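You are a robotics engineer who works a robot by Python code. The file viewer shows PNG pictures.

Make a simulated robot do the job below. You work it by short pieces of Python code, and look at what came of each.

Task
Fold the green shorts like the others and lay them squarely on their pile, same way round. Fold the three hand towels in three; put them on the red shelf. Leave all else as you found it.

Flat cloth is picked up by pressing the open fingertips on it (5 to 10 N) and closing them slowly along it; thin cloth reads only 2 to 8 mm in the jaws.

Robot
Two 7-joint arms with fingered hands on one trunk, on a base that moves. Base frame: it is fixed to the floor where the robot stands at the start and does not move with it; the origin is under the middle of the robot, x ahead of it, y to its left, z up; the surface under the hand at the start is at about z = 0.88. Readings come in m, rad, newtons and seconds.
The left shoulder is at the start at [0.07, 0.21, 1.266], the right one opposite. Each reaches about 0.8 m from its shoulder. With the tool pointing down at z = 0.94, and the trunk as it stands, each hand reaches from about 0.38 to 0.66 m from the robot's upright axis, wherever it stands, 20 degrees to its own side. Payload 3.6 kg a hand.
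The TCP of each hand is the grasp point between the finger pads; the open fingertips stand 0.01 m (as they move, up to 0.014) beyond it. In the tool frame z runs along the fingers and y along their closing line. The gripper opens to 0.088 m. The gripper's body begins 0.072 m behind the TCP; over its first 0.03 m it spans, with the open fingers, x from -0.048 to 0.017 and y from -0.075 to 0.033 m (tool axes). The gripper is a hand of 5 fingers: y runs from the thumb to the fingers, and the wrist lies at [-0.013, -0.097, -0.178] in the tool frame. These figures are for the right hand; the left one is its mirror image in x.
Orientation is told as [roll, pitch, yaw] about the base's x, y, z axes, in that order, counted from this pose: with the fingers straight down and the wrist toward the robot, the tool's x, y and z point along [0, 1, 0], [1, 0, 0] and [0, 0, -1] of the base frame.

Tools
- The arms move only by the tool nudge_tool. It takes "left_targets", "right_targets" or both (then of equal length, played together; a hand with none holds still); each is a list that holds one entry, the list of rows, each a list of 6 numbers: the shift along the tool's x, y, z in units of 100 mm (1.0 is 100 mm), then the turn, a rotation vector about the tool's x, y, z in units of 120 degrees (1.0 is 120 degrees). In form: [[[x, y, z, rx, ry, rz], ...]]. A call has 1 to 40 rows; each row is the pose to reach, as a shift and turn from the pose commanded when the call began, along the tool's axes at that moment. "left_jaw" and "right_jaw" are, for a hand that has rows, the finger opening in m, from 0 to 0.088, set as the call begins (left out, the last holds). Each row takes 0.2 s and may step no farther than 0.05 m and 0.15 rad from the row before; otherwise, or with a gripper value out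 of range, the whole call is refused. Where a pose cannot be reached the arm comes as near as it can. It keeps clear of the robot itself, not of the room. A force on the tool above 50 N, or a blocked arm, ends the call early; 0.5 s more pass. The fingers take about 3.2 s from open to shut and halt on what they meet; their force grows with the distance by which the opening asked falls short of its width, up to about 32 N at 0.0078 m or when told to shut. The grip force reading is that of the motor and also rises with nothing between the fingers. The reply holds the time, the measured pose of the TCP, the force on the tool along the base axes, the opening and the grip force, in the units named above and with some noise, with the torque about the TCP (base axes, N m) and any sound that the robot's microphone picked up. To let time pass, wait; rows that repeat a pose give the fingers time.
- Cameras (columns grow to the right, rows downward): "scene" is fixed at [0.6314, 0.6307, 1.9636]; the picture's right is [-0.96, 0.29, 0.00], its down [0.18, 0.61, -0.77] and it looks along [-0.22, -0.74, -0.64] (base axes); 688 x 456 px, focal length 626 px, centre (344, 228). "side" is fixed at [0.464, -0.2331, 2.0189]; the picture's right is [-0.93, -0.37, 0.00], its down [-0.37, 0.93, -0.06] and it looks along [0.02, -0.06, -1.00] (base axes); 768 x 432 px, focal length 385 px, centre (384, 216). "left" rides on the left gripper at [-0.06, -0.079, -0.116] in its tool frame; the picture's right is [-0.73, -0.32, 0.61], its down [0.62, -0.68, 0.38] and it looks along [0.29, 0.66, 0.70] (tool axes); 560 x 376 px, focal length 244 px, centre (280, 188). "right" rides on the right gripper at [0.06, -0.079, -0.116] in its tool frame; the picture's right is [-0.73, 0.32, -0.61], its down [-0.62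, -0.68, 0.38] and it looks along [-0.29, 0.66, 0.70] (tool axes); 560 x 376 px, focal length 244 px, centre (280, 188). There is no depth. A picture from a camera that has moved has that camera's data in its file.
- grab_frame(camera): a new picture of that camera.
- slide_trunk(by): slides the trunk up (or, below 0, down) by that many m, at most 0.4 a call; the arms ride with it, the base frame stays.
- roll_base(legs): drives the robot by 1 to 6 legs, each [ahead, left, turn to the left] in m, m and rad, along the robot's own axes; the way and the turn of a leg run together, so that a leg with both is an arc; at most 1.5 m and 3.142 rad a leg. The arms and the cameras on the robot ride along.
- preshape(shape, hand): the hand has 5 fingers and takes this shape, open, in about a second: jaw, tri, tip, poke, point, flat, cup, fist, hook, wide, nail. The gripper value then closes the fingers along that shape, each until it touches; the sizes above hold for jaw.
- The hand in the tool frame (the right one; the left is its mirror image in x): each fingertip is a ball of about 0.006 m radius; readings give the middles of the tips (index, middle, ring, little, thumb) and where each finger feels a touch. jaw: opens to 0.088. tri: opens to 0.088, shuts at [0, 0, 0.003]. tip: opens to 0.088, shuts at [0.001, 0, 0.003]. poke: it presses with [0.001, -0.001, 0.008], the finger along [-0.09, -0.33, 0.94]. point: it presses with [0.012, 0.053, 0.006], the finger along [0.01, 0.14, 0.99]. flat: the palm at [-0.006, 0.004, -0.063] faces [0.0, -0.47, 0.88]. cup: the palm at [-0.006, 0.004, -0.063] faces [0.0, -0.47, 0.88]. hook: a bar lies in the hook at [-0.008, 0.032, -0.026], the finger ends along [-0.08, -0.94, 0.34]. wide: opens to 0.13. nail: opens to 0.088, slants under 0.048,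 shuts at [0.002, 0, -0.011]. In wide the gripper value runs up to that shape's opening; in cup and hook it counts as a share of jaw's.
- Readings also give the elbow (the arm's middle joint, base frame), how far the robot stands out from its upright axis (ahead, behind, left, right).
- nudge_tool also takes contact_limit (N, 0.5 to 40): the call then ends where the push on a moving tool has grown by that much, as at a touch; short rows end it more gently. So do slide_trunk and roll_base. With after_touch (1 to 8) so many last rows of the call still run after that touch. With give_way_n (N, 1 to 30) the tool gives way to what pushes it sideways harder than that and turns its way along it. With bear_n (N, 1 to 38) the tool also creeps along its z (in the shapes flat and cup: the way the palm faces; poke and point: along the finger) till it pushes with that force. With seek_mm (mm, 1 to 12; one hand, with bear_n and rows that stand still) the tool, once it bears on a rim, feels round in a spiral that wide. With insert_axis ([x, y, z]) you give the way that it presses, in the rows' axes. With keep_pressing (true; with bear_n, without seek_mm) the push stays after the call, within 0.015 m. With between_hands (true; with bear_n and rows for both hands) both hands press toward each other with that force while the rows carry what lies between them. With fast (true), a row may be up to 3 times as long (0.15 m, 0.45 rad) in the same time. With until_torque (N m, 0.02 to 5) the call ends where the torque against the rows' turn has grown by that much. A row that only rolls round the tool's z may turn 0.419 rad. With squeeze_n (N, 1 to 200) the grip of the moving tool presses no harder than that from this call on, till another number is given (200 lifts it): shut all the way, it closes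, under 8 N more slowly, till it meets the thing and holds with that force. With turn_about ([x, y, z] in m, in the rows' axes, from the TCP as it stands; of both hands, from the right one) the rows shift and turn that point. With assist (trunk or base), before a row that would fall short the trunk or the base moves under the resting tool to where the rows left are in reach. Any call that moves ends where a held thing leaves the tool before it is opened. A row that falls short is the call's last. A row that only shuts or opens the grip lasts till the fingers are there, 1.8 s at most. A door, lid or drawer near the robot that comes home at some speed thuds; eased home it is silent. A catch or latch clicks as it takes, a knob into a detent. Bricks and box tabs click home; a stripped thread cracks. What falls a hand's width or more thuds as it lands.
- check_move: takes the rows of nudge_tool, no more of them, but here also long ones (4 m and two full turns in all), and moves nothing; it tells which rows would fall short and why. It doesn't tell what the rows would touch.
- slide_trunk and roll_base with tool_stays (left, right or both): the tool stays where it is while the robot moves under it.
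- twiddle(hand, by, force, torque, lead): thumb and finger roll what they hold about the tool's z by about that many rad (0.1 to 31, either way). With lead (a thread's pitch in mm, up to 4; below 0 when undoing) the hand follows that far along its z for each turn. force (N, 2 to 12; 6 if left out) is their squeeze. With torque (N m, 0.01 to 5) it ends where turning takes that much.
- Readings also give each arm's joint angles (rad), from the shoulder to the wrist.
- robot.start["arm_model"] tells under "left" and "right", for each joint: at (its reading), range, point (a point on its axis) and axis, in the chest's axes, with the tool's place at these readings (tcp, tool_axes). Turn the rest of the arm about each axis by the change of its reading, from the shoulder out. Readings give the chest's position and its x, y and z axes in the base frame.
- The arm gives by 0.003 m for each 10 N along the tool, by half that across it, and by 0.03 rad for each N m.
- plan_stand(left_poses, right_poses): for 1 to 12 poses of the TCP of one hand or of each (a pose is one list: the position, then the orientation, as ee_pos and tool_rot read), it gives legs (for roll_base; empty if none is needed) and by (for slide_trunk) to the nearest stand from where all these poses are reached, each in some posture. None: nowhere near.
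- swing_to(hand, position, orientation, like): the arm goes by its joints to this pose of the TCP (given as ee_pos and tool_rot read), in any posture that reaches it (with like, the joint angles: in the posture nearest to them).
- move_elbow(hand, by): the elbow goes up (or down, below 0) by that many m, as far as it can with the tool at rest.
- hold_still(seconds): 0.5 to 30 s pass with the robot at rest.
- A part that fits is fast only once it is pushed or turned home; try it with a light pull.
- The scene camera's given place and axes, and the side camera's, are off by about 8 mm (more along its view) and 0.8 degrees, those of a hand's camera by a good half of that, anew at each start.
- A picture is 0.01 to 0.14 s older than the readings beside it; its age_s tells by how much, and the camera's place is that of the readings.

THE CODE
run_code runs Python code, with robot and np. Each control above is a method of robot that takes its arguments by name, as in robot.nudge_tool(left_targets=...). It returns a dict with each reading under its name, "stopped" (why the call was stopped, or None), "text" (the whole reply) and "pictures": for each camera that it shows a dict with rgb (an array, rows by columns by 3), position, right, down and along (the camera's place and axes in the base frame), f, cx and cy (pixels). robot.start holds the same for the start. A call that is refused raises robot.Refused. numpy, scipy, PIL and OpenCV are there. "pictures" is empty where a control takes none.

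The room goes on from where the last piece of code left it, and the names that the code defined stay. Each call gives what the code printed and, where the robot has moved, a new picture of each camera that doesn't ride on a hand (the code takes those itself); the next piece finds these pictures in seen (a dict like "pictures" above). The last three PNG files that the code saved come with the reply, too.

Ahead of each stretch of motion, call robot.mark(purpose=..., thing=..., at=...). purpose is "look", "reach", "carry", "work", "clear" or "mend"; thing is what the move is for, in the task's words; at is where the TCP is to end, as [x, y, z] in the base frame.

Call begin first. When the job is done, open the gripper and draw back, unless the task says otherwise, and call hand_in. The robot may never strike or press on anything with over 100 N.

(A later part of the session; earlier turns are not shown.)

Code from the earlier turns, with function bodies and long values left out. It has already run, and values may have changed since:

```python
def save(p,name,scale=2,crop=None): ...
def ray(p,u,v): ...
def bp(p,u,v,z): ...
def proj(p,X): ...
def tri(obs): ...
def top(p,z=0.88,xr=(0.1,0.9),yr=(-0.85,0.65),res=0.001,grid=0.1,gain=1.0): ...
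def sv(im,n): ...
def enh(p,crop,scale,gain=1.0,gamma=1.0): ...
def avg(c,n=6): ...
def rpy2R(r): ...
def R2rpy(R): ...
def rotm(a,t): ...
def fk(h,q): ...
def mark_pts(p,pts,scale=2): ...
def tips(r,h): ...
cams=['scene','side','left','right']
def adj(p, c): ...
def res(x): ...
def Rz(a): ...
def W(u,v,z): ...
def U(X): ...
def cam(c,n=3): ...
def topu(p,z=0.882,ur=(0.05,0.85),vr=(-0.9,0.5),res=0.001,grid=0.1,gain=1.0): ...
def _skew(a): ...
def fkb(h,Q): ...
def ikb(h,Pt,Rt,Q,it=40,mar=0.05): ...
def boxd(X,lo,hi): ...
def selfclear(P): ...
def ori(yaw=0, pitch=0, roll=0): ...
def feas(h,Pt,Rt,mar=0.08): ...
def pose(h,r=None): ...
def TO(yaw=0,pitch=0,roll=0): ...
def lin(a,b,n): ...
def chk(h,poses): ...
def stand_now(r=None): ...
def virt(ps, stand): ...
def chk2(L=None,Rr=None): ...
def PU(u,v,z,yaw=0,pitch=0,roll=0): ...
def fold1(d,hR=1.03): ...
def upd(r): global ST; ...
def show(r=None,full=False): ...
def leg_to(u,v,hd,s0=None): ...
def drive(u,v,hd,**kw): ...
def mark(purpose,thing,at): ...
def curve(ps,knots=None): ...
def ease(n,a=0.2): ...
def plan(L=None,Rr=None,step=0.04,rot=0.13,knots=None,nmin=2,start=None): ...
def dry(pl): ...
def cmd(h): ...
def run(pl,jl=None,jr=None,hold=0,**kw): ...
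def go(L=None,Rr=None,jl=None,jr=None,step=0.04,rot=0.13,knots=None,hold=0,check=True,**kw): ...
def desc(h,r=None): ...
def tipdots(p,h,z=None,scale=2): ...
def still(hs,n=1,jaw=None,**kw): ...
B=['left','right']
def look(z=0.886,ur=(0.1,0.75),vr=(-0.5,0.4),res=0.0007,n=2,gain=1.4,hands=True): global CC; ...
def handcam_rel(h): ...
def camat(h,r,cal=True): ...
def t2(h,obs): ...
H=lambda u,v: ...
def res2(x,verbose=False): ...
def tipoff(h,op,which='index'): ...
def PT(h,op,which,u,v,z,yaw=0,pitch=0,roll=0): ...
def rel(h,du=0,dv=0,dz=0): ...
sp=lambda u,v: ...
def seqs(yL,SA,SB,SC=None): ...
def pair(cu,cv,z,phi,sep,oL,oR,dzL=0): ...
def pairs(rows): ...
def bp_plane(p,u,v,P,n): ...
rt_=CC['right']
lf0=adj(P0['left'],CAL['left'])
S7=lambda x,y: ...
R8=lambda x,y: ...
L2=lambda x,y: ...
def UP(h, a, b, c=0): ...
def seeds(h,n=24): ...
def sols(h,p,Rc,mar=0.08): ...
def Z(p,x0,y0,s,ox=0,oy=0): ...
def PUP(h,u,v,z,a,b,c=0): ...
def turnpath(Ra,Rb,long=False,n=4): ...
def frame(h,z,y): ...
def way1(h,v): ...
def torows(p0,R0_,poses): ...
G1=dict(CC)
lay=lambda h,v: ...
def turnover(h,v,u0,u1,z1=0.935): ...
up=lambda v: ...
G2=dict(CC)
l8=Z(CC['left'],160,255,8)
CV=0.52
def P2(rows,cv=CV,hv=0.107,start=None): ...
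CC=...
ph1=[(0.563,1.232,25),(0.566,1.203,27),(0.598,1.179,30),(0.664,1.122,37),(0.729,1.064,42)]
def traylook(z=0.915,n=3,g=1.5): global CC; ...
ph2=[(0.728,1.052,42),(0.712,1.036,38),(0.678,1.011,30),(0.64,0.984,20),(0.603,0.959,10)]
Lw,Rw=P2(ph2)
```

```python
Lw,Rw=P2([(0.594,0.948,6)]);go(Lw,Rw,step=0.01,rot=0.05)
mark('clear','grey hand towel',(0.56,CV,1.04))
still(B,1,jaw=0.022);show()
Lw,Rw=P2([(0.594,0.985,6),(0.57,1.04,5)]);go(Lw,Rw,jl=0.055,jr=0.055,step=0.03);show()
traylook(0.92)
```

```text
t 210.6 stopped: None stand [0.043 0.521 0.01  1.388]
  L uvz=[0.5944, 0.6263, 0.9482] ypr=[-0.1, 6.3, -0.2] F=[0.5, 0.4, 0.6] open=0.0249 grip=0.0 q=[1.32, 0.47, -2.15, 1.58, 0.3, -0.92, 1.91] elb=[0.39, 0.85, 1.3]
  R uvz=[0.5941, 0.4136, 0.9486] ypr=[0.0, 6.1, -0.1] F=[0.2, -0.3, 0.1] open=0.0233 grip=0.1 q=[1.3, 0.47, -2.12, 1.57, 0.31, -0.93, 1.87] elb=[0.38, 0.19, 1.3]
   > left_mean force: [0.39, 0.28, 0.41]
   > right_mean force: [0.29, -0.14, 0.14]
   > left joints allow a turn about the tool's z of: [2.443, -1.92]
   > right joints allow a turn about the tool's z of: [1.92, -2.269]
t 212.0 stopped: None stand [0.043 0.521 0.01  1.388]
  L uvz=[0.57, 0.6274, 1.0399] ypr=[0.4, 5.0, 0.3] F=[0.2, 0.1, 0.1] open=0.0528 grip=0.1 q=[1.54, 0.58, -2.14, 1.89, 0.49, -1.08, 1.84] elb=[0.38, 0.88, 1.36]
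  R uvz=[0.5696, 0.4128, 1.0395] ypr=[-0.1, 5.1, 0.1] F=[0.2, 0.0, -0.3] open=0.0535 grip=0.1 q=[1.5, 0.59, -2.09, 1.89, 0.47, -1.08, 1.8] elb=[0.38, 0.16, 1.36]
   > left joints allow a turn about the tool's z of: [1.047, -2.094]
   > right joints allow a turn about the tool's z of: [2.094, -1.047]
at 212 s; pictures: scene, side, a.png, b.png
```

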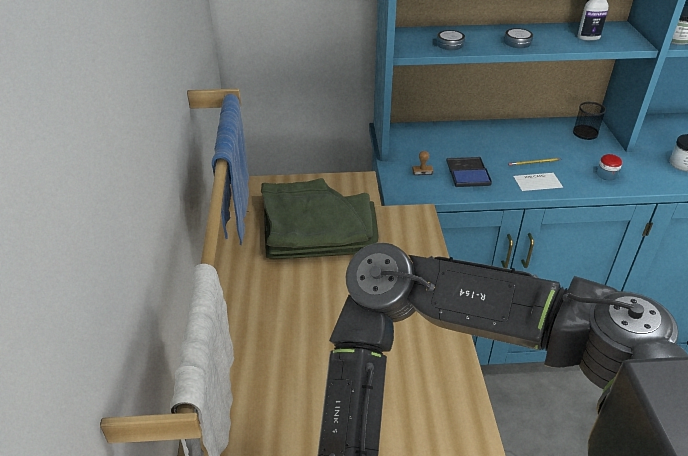

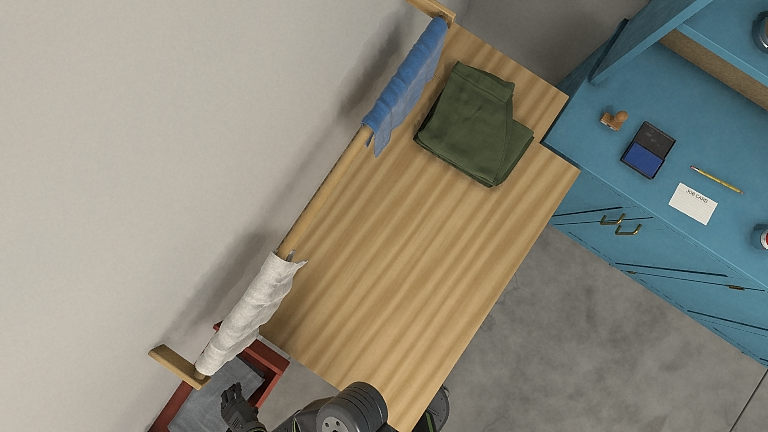

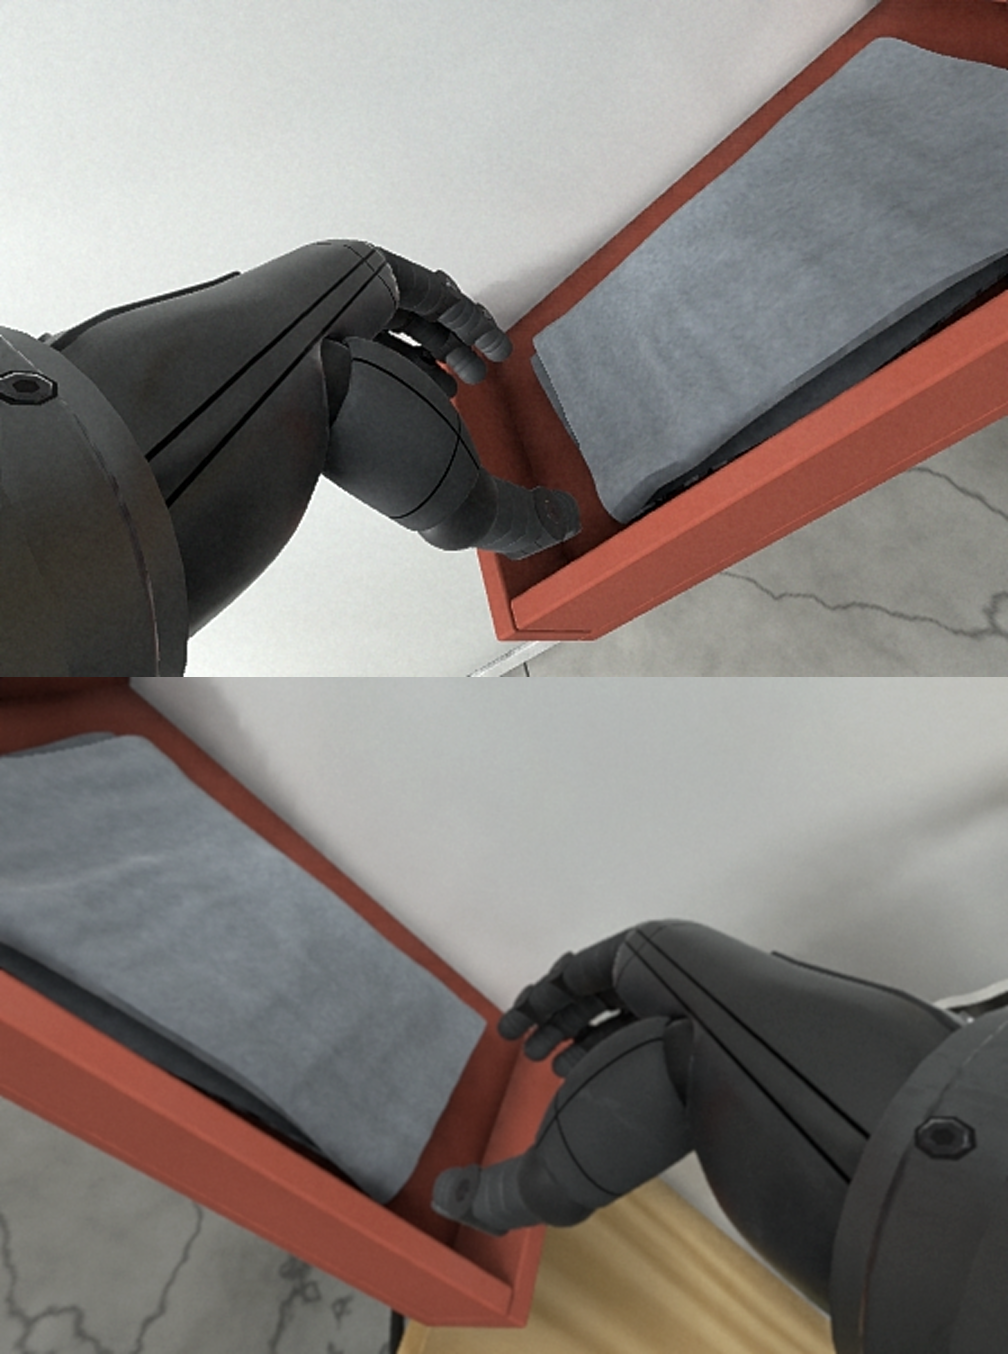

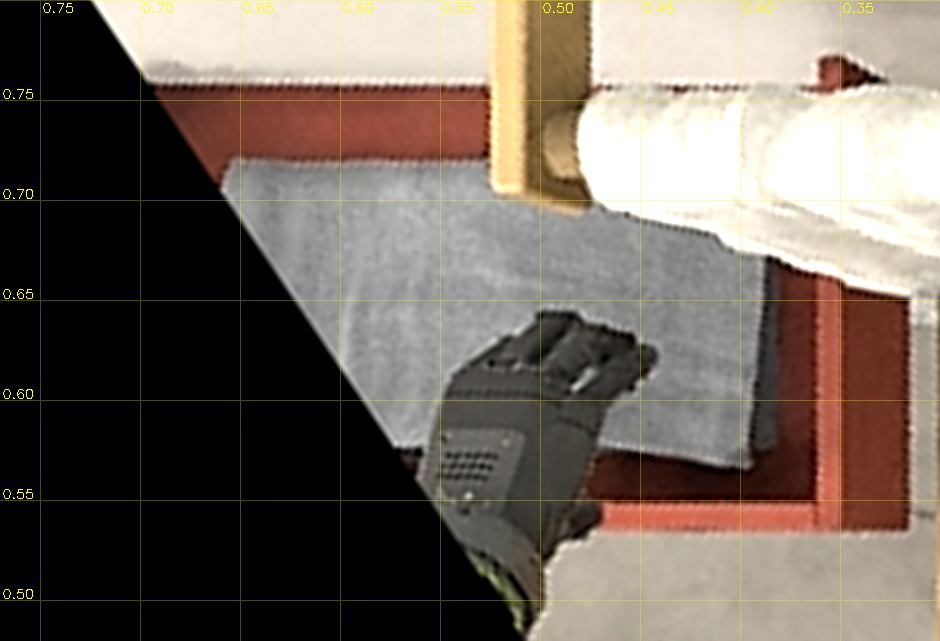

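```python
G3=dict(CC)
l18=Z(CC['left'],0,0,1.8);r18=Z(CC['right'],0,0,1.8,0,677)
for n,o in [('far L',[l18(534,338),r18(140,737)]),('far R',[l18(888,38),r18(487,1022)])]:
    X,e=tri(o);print(n,U(X).round(3),np.round(e,4))
for n,o in [('near L',l18(620,520)),('near R',r18(397,1200))]: print(n,U(bp(*o,0.922)).round(3))
X,e=tri([l8(718,187),R8(622,597)]);print('white front L',U(X).round(3),e)
sv(np.hstack([enh(G1['right'],(230,290,330,376),6,1.0),enh(rt_,(285,35,345,121),6,1.0),enh(lf0,(250,190,330,276),6,1.3)]),'a.png')
CC['scene']=cam('scene',3);sv(enh(CC['scene'],(150,330,270,456),6,1.2),'b.png')
sv(topu(G2['side'],1.048,gain=1.1,ur=(0.55,0.76),vr=(-0.02,0.42),res=0.0004,grid=0.05),'c.png')
```

```text
far L [0.706 0.648 0.93 ] [0.0014 0.0014]
far R [0.708 0.384 0.932] [0.0005 0.0005]
near L [0.57  0.652 0.922]
near R [0.57  0.384 0.922]
white front L [0.654 0.3   1.042] [0.0006903929848951591, 0.0006903929848950914]
at 212 s; pictures: a.png, b.png, c.png
```

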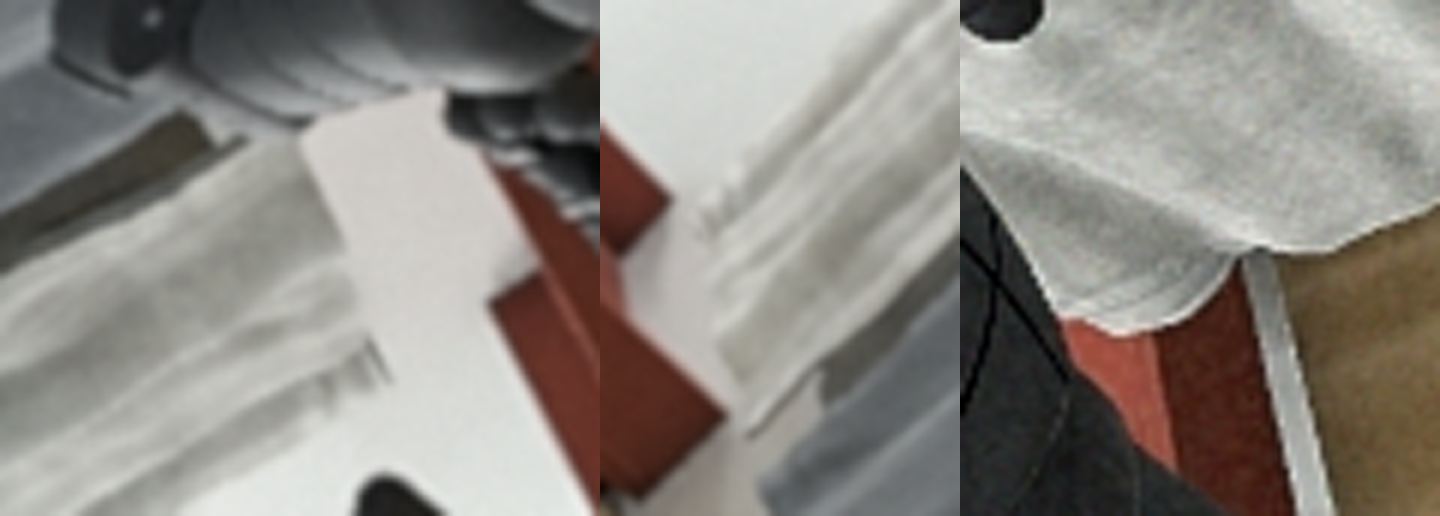

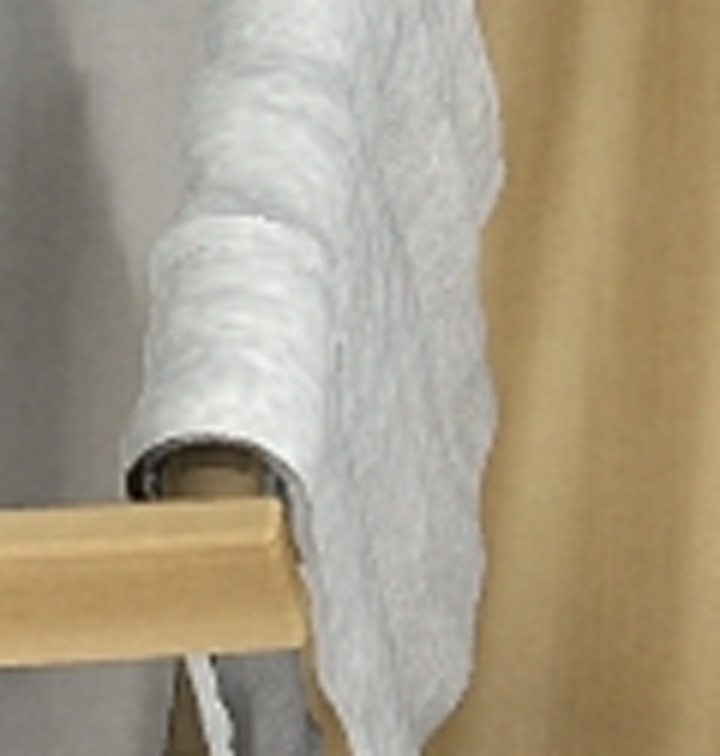

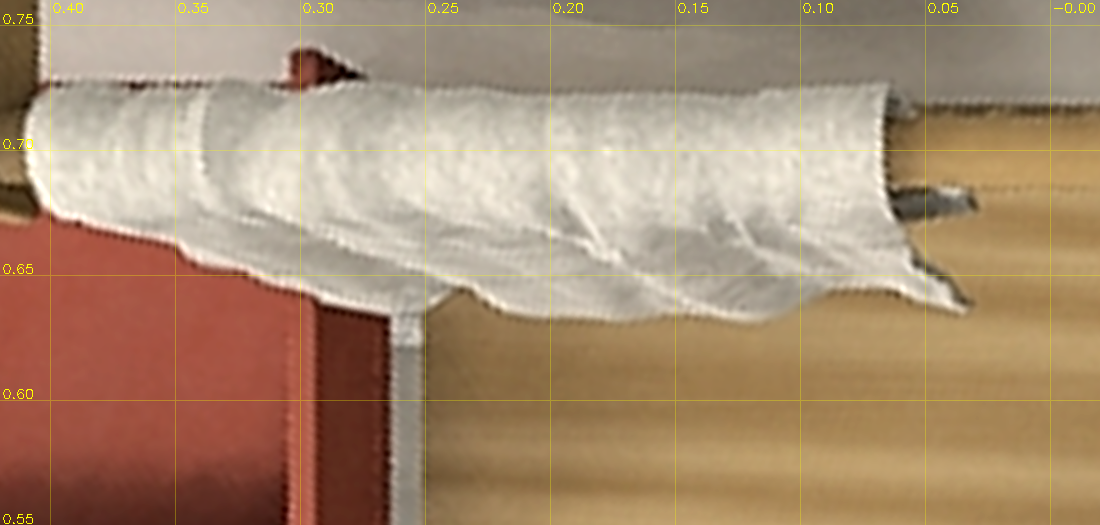

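```python
def hand_spheres(h,op):
    s=-1 if h=='left' else 1;P=[]
    for x,dz in ((0.005,0.003),(-0.009,0.003),(-0.023,0),(-0.036,-0.014)):
        P+=[(x,op/2+0.006,dz,0.007),(x,min(0.053,op/2+0.022),-0.026+min(dz,0)/2,0.009),(x,0.033,-0.062,0.013),(x*0.9,0.012,-0.085,0.015),(x*0.8,-0.012,-0.105,0.016)]
    P+=[(0,-op/2-0.006,0.002,0.007),(0,-op/4-0.03,-0.03,0.011),(0,-0.055,-0.07,0.018),(-0.013,-0.055,-0.128,0.034),(-0.013,-0.097,-0.178,0.046),(0.06,-0.079,-0.116,0.022)]
    P=np.array(P);P[:,0]*=s;return P
BOX={'table':((0.137,-0.78,0.84),(0.76,0.316,0.88)),'pile':((0.30,-0.70,0.88),(0.62,-0.40,0.955)),'tray right':((0.534,0.326,0.9),(0.755,0.339,0.973)),'tray front':((0.534,0.326,0.9),(0.549,0.713,0.973)),
     'tray left':((0.534,0.70,0.9),(0.755,0.713,0.973)),'wall':((0.755,-1,0),(1,2,3)),'bracket L':((0.62,0.30,1.235),(0.76,0.32,1.295)),'bracket R':((0.62,-0.58,1.235),(0.76,-0.55,1.295)),'rail':((0.637,-0.56,1.247),(0.673,0.31,1.283))}
def clearance(pl,op,thr=0.04):
    out={}
    for h,ps in pl.items():
        Hs=hand_spheres(h,op)
        for i,(p,R) in enumerate(ps):
            X=U(p+Hs[:,:3]@R.T)
            for n,(lo,hi) in BOX.items():
                d=(np.linalg.norm(np.maximum(0,np.maximum(np.array(lo)-X,X-np.array(hi))),axis=1)-Hs[:,3]).min()
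                if d<min(thr,out.get((h,n),(9,))[0]): out[(h,n)]=(round(float(d),3),i)
    return out
def moved(h,stand):
    # pose of the hand after the base has gone to 'stand'
    s0=stand_now();A=Rz(np.radians(stand[2]-s0[2]));p,R=pose(h)
    return (A@(p-W(s0[0],s0[1],s0[3]))+W(stand[0],stand[1],stand[3]),A@R)
def approach(h,g,vin=0.0,zlow=0.024,Ra=None):
    u,v,z=g;Rs,_,_=turnpath(Ra if Ra is not None else pose(h)[1],UP(h,45,40),False,2)
    return [(W(0.50,v+vin,1.075),Rs[0]),PUP(h,0.56,v+vin,z-zlow-0.002,45,40),PUP(h,u-0.027,v+vin*0.8,z-zlow,45,40),PUP(h,u,v,z,45,40)]
stW=[-0.024,0.163,0,1.388]
gL,gR=(0.638,0.271,1.072),(0.642,0.058,1.074)
Lw,Rw=approach('left',gL,-0.024,0.02),approach('right',gR)
print([(U(R[:,2]).round(2).tolist(),U(R[:,1]).round(2).tolist()) for p,R in Rw[:1]])
pl=plan(Lw,Rw,start={h:moved(h,stW) for h in B},step=0.04,rot=0.145,knots=[0,3,6,7,8]);print(len(pl['left']),clearance(pl,0.055))
print(dry({h:virt(pl[h],stW) for h in B}))
```

```text
[([0.15, 0.9, -0.42], [0.9, -0.3, -0.33])]
27 {('left', 'tray right'): (0.014, 21), ('left', 'tray front'): (0.014, 21)}
27 rows: every row is in reach
at 212 s; pictures: scene, side
```

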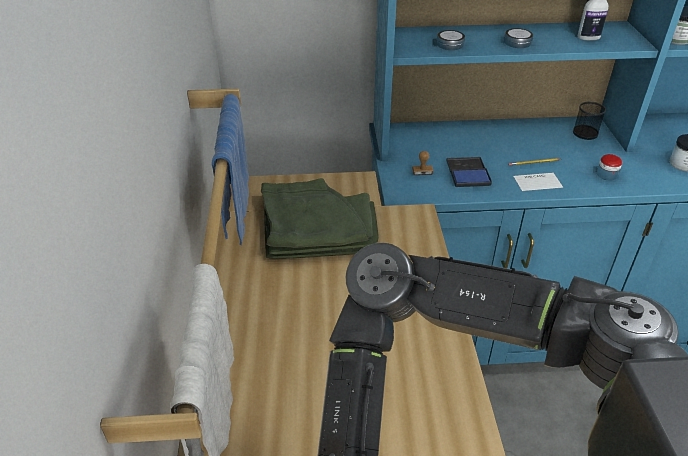

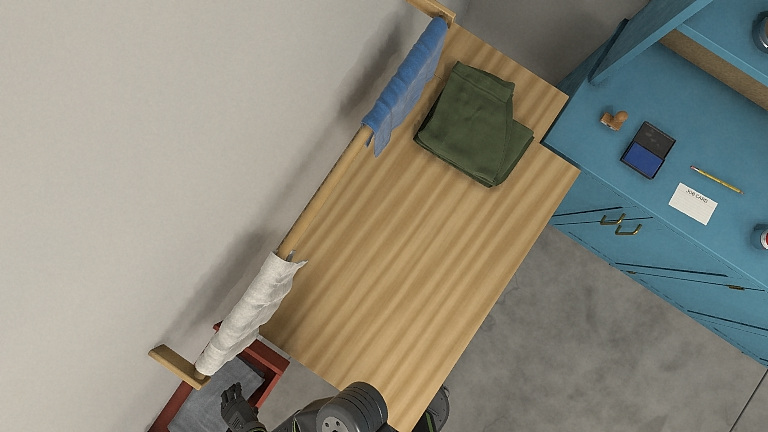

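```python
def approach(h,g,vin=0.0,zlow=0.024,a=45,b=40,zmid=1.075,umid=0.50):
    u,v,z=g;Rs,_,_=turnpath(pose(h)[1],UP(h,a,b),False,2)
    return [(W(umid,v+vin,zmid),Rs[0]),PUP(h,0.56,v+vin,z-zlow,a,b),PUP(h,u-0.027,v+vin*0.8,z-zlow,a,b),PUP(h,u,v,z,a,b)]
Lw,Rw=approach('left',gL,-0.026,0.016,54,33),approach('right',gR)
pl=plan(Lw,Rw,start={h:moved(h,stW) for h in B},step=0.04,rot=0.145,knots=[0,3,6,7,8]);cl=clearance(pl,0.055);print(len(pl['left']),cl)
t=dry({h:virt(pl[h],stW) for h in B});print(t)
if 'every row' in t and min([9]+[c[0] for c in cl.values()])>0.02:
    mark('reach','white hand towel',(0.64,0.165,1.073))
    drive(*stW[:3])
    Lw,Rw=approach('left',gL,-0.026,0.016,54,33),approach('right',gR)
    go(Lw,Rw,jl=0.055,jr=0.055,step=0.04,rot=0.145,knots=[0,3,6,7,8]);show()
    CC={c:cam(c,2) for c in cams}
    sv(np.vstack([enh(CC['left'],(0,0,560,376),1.8,1.2),enh(CC['right'],(0,0,560,376),1.8,1.0)]),'a.png')
```

```text
28 {('left', 'tray right'): (0.026, 23), ('left', 'tray front'): (0.028, 21)}
28 rows: every row is in reach
t 221.4 stopped: None stand [-0.028  0.163 -0.334  1.388]
  L uvz=[0.638, 0.271, 1.0718] ypr=[-0.1, -53.8, -147.1] F=[-1.0, 3.1, -2.7] open=0.0528 grip=0.0 q=[0.46, 0.39, -0.73, 1.22, 0.8, 0.1, 2.61] elb=[0.19, 0.47, 1.14]
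  R uvz=[0.6419, 0.0576, 1.0739] ypr=[0.1, -45.0, 140.0] F=[-4.4, -2.7, -6.6] open=0.0535 grip=0.1 q=[0.62, 0.42, -0.99, 1.03, 0.64, 0.37, 2.82] elb=[0.22, -0.15, 1.16]
   > left joints allow a turn about the tool's z of: [1.222, -0.175]
   > right joints allow a turn about the tool's z of: [0.175, -0.873]
at 221 s; pictures: scene, side, a.png
```

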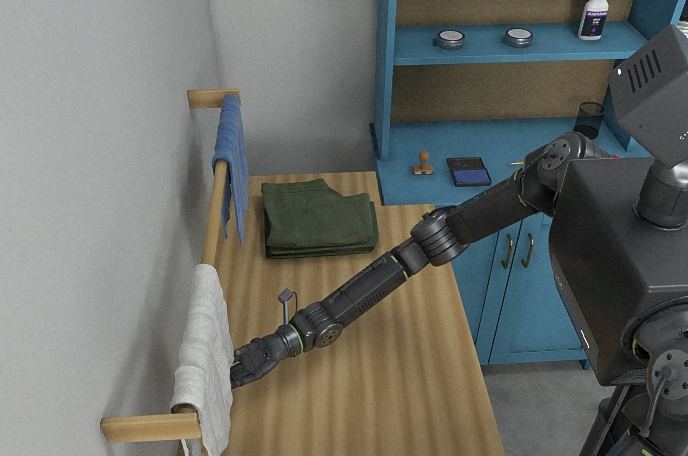

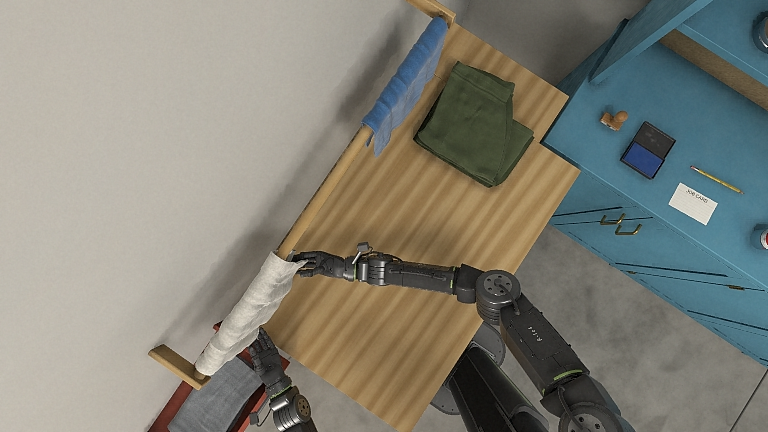

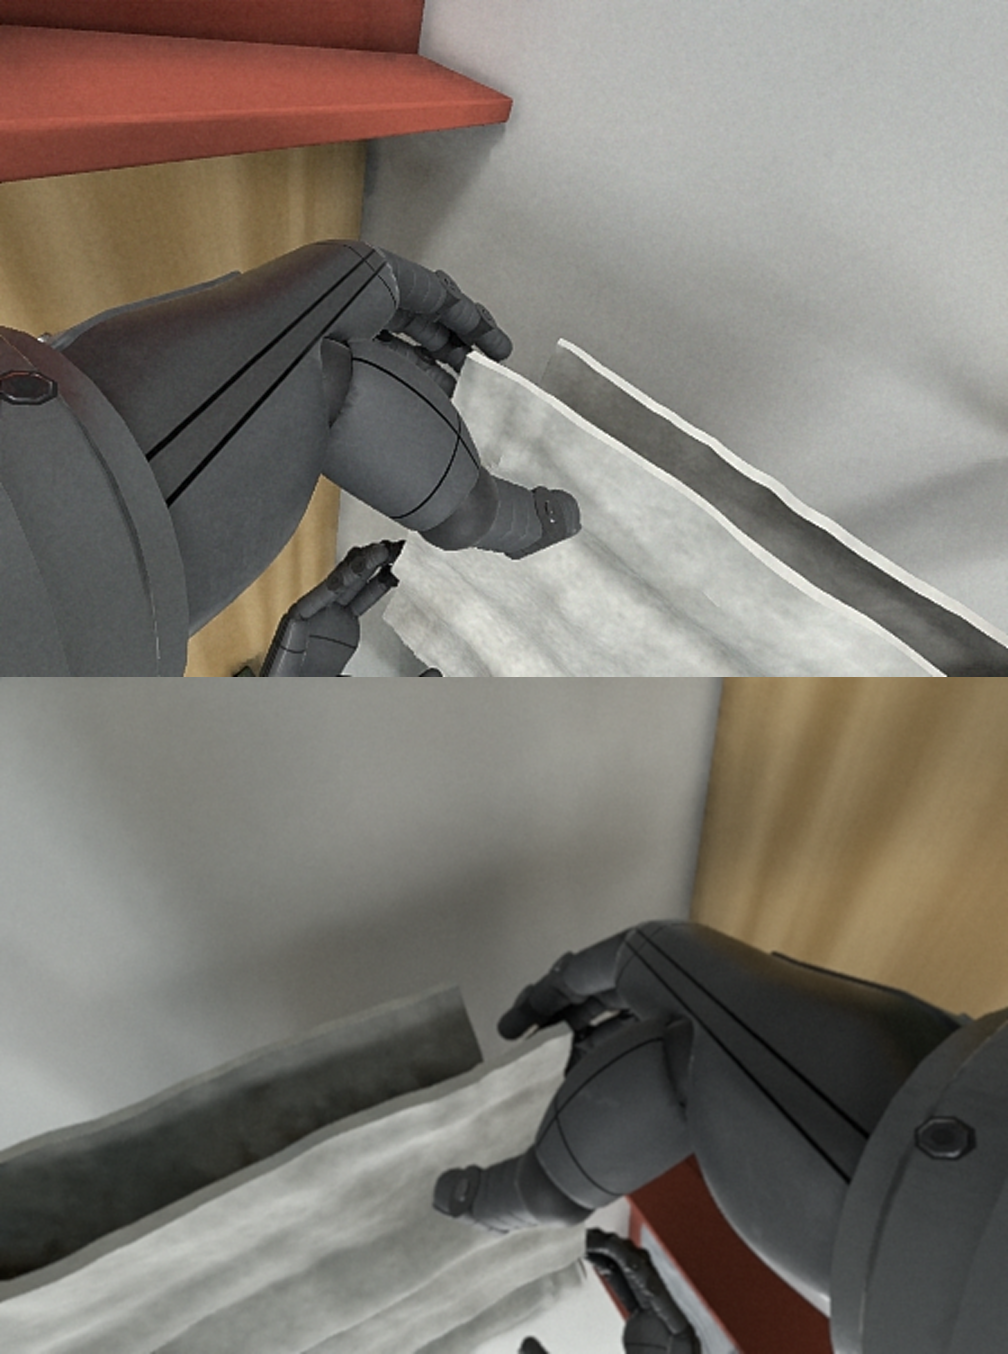

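```python
still(B,1,jaw=0.0)
st2=[-0.22,0.135,0,1.388];vL,vR=0.135+0.107,0.135-0.106
mark('carry','white hand towel',(0.18,0.135,0.935))
t=dry(plan(virt(lay('left',vL),st2),virt(lay('right',vR),st2)));print(t)
assert 'every row' in t
drive(*st2[:3]);show()
CC={c:cam(c,1) for c in cams}
sv(np.vstack([enh(CC['left'],(0,0,560,376),1.3,1.2),enh(CC['right'],(0,0,560,376),1.3,1.0)]),'a.png')
```

```text
13 rows: every row is in reach
t 226.6 stopped: None stand [-0.215  0.135  0.124  1.388]
  L uvz=[0.4441, 0.2456, 1.0734] ypr=[0.2, -53.7, -147.0] F=[-0.6, 3.1, -3.1] open=0.0 grip=31.8 q=[0.46, 0.39, -0.72, 1.22, 0.8, 0.1, 2.61] elb=[0.0, 0.44, 1.14]
  R uvz=[0.4489, 0.0322, 1.0749] ypr=[0.4, -44.9, 140.1] F=[-3.9, -2.4, -6.6] open=0.0 grip=31.8 q=[0.62, 0.42, -0.99, 1.03, 0.64, 0.37, 2.81] elb=[0.03, -0.18, 1.16]
at 227 s; pictures: scene, side, a.png
```

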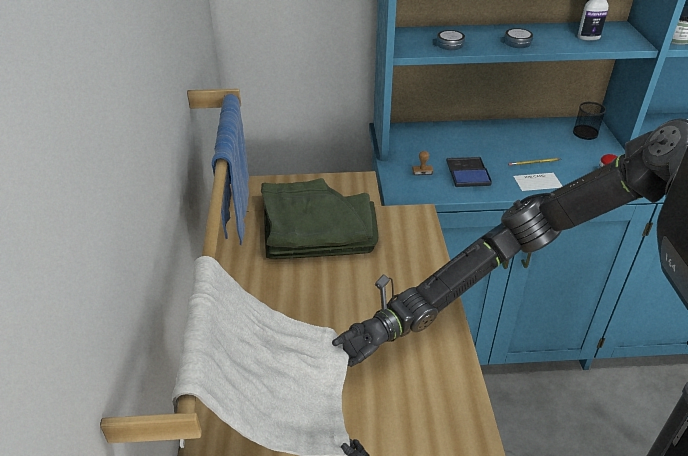

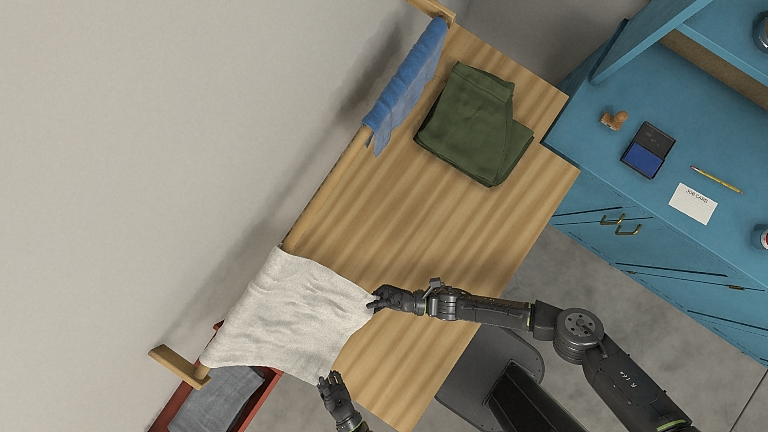

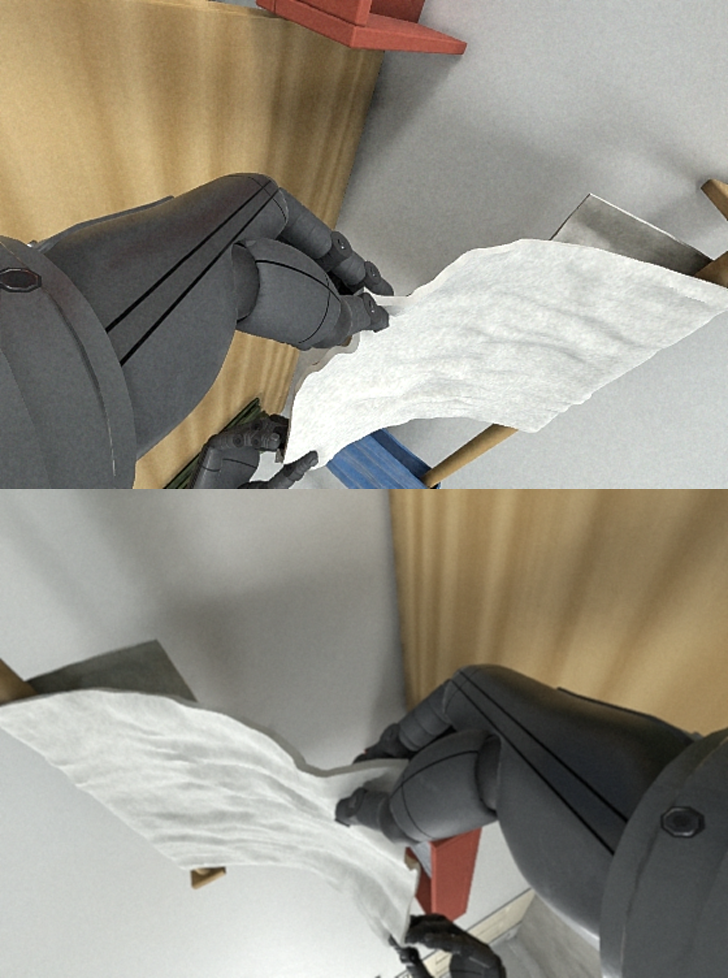

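```python
lay2=lambda h,v,u1:[PUP(h,0.30,v,1.02,90,40),PUP(h,u1,v,0.935,125,40)]
go(lay2('left',0.244,0.174),lay2('right',0.030,0.182),step=0.03,rot=0.12)
show()
look(z=0.884,ur=(0.08,0.75),vr=(-0.2,0.5),res=0.0008,gain=1.1)
```

```text
t 230.9 stopped: None stand [-0.215  0.135  0.124  1.388]
  L uvz=[0.1748, 0.2439, 0.9347] ypr=[179.8, -55.0, 39.6] F=[0.5, 1.6, 0.3] open=0.0 grip=32.6 q=[-0.15, 0.36, -0.27, 1.93, 0.74, -1.32, 2.96] elb=[-0.17, 0.45, 1.1]
  R uvz=[0.183, 0.0301, 0.9343] ypr=[-179.9, -55.1, -39.8] F=[-0.4, -2.1, -1.1] open=0.0 grip=31.7 q=[-0.11, 0.39, -0.32, 1.9, 0.76, -1.29, 2.99] elb=[-0.15, -0.18, 1.1]
   > left joints allow a turn about the tool's z of: [2.094, -0.175]
   > right joints allow a turn about the tool's z of: [0.175, -2.094]
at 231 s; pictures: scene, side, a.png, b.png, c.png
```

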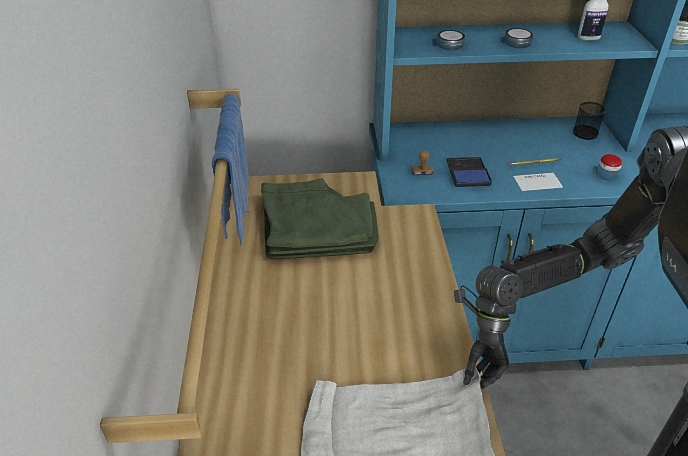

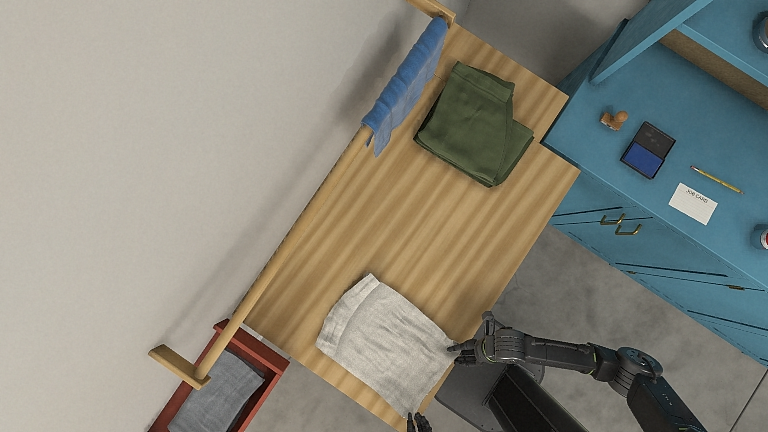

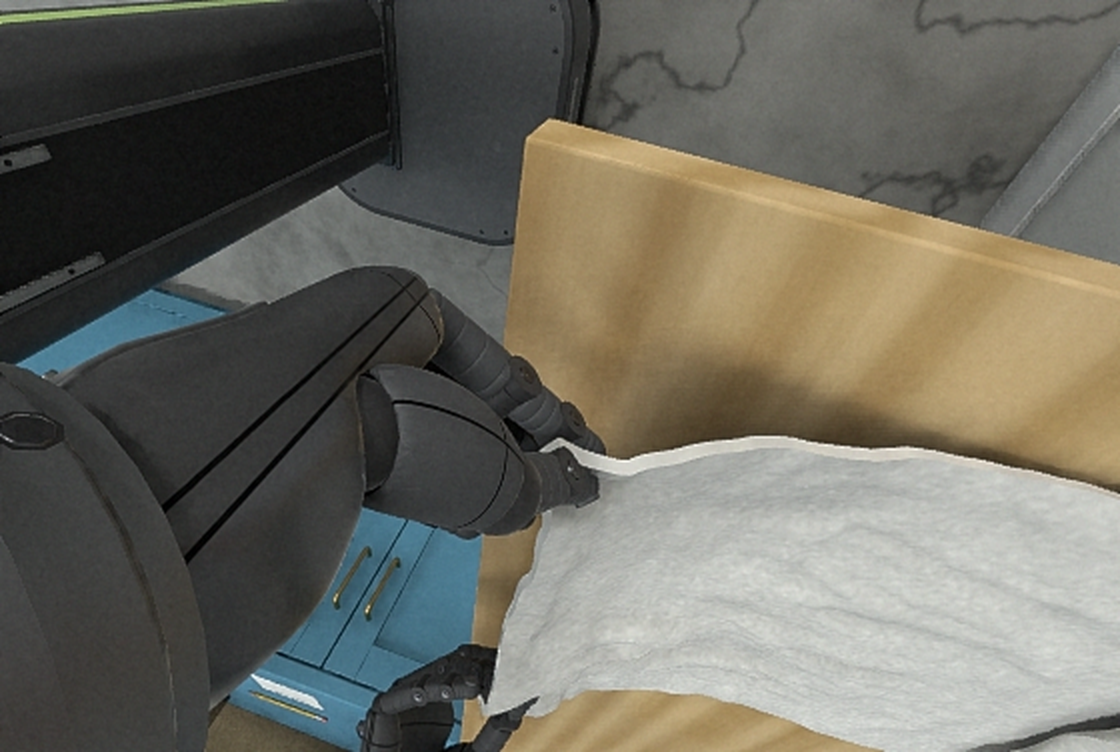

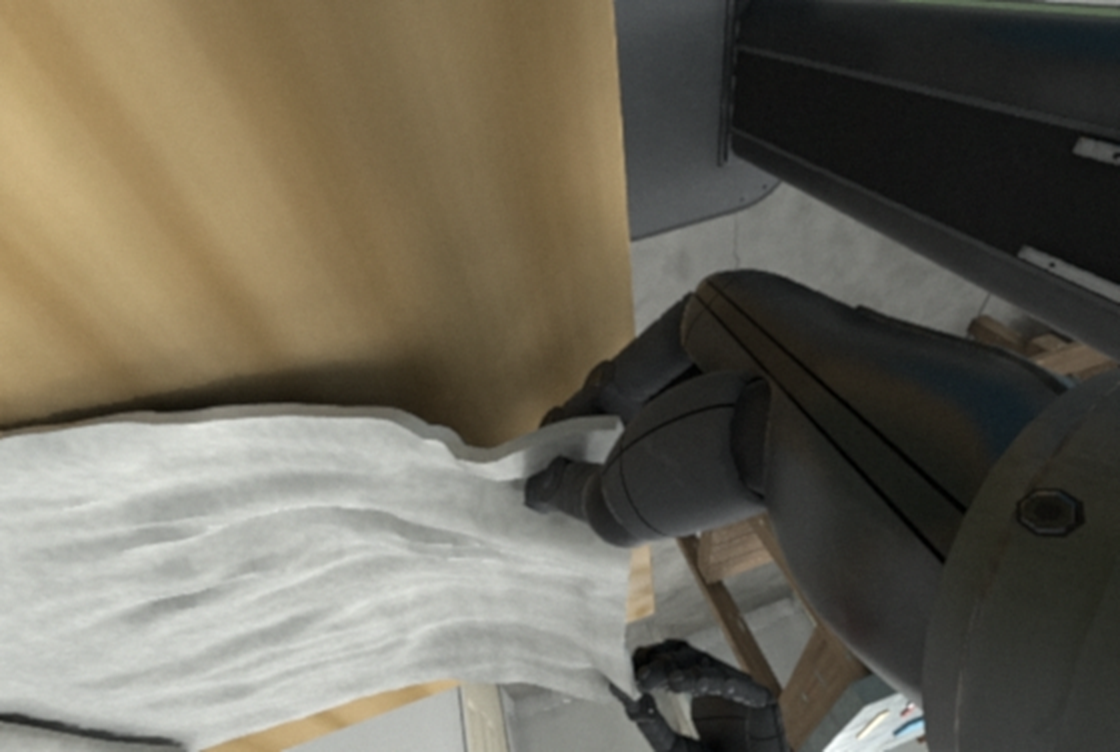

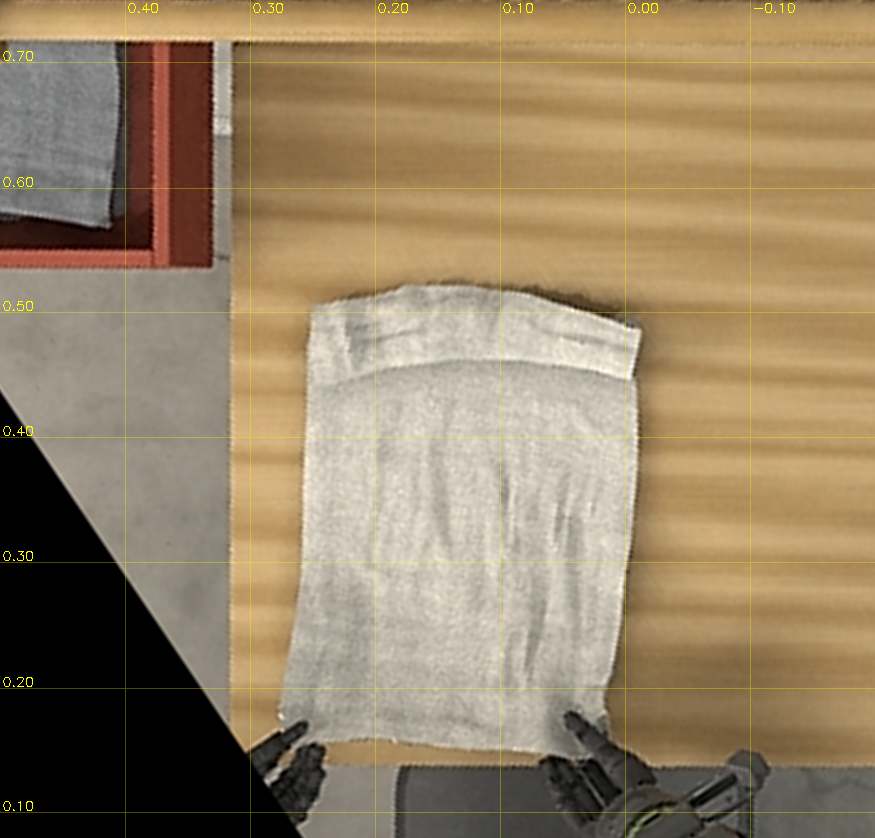

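```python
mark('clear','white hand towel',(0.145,0.135,0.94))
still(B,1,jaw=0.046)
mark('reach','white hand towel',(0.297,0.128,0.893))
def turnover(h,v,u1,z1=0.92):
    s=1 if h=='left' else -1;u0,v0,_=U(pose(h)[0])
    Ra=UP(h,125,40);Rb=TO(0,0,0);Rs,_,_=turnpath(Ra,Rb,False,4)
    return [(W(u0-0.035,v0+s*0.012,0.94),Ra),(W(u0-0.03,v0+s*0.018,0.975),Rs[0]),(W(u0+0.01,(v0+v)/2+s*0.018,0.99),Rs[1]),(W((u0+u1)/2+0.025,v+s*0.01,0.97),Rs[2]),(W(u1,v,z1),Rb)]
go(turnover('left',0.233,0.30),turnover('right',0.022,0.293),step=0.04,rot=0.145,knots=[0,1.0,2.1,3.1,4.1,5.2])
show()
CC={c:cam(c,3) for c in cams}
ims=[topu(CC[c],0.884,gain=1.1,ur=(0.1,0.6),vr=(-0.05,0.33),res=0.001,grid=0.05) for c in ['scene','side','left','right']]
sv(np.hstack(ims),'a.png')
```

```text
t 239.0 stopped: None stand [-0.215  0.135  0.124  1.388]
  L uvz=[0.3002, 0.2328, 0.9196] ypr=[-0.1, -0.3, -0.2] F=[-0.5, -0.2, 0.9] open=0.0467 grip=0.0 q=[1.0, 0.54, -1.75, 1.57, 0.32, -1.0, 1.56] elb=[0.08, 0.48, 1.24]
  R uvz=[0.2933, 0.0225, 0.9197] ypr=[0.1, -0.1, 0.1] F=[0.2, -0.3, 0.1] open=0.0449 grip=0.1 q=[0.98, 0.59, -1.73, 1.61, 0.29, -1.0, 1.55] elb=[0.07, -0.22, 1.23]
   > left joints allow a turn about the tool's z of: [1.047, -1.92]
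   > right joints allow a turn about the tool's z of: [1.92, -1.047]
at 239 s; pictures: scene, side, a.png
```

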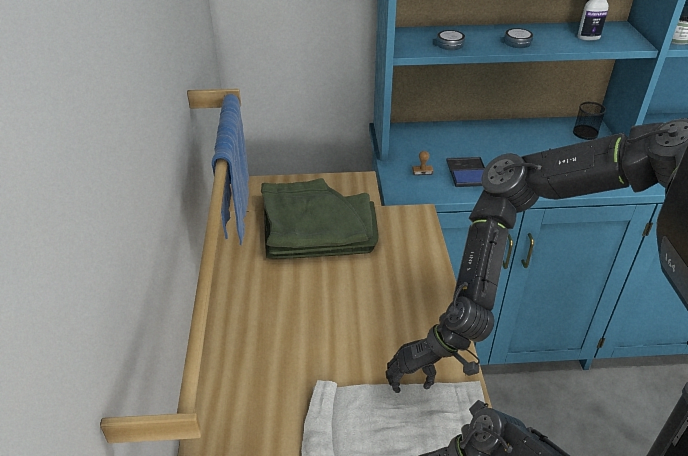

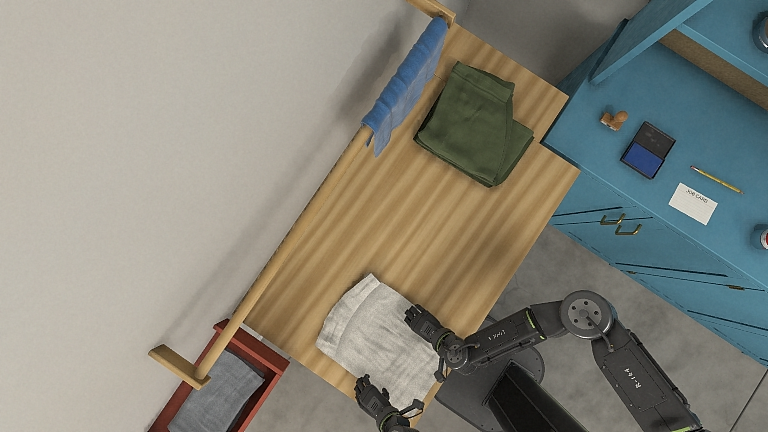

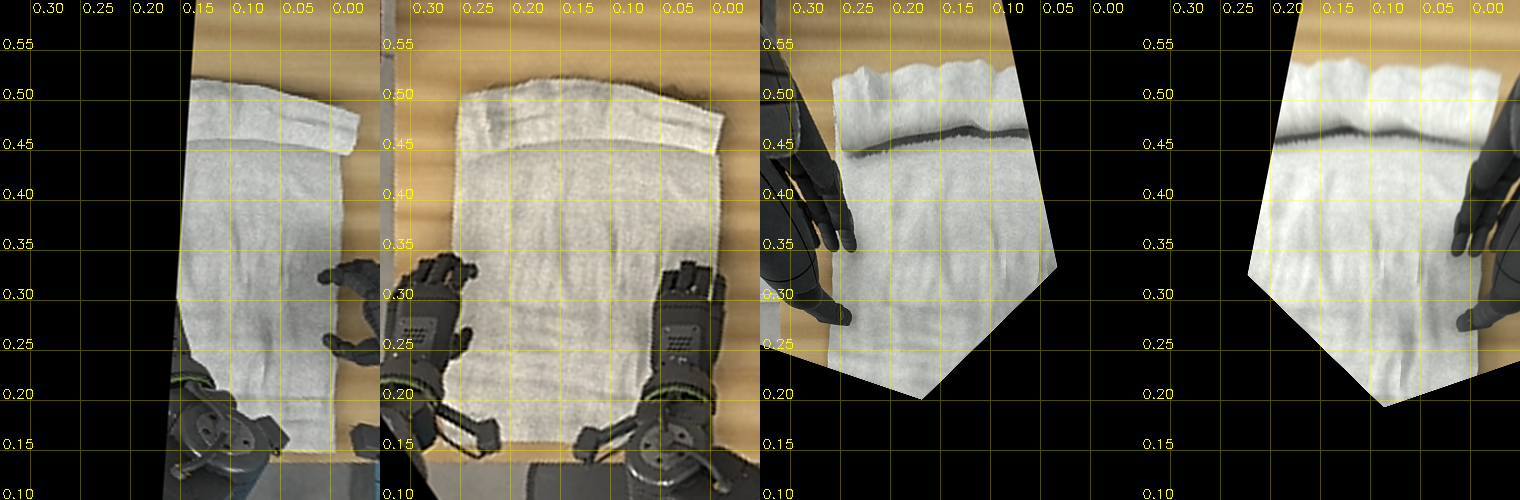

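```python
def pinch(pL,pR,yaw=0):
    go([PU(pL[0],pL[1],0.900,yaw)],[PU(pR[0],pR[1],0.900,yaw)],step=0.02)
    still(B,4,bear_n=7)
    still(B,4,jaw=0,bear_n=7);show()
pinch((0.304,0.232),(0.294,0.020),-2)
CC={c:cam(c,2) for c in cams}
sv(np.vstack([enh(CC['left'],(0,0,560,376),1.3,1.1),enh(CC['right'],(0,0,560,376),1.3,1.0)]),'a.png')
```

```text
t 244.7 stopped: None stand [-0.215  0.135  0.124  1.388]
  L uvz=[0.3033, 0.2317, 0.8934] ypr=[-2.0, -0.0, 0.2] F=[-1.2, 0.0, 6.5] open=0.0 grip=32.5 q=[0.96, 0.49, -1.75, 1.46, 0.28, -0.92, 1.54] elb=[0.08, 0.47, 1.22]
  R uvz=[0.2932, 0.0202, 0.8933] ypr=[-1.8, -0.1, 0.2] F=[-0.9, -0.7, 6.4] open=0.0 grip=31.9 q=[0.93, 0.55, -1.72, 1.51, 0.25, -0.96, 1.58] elb=[0.07, -0.21, 1.22]
   > left_mean force: [-0.61, -0.32, 5.95]
   > right_mean force: [-0.85, -0.15, 6.66]
   > left joints allow a turn about the tool's z of: [1.047, -1.745]
   > right joints allow a turn about the tool's z of: [1.92, -2.094]
at 245 s; pictures: scene, side, a.png
```

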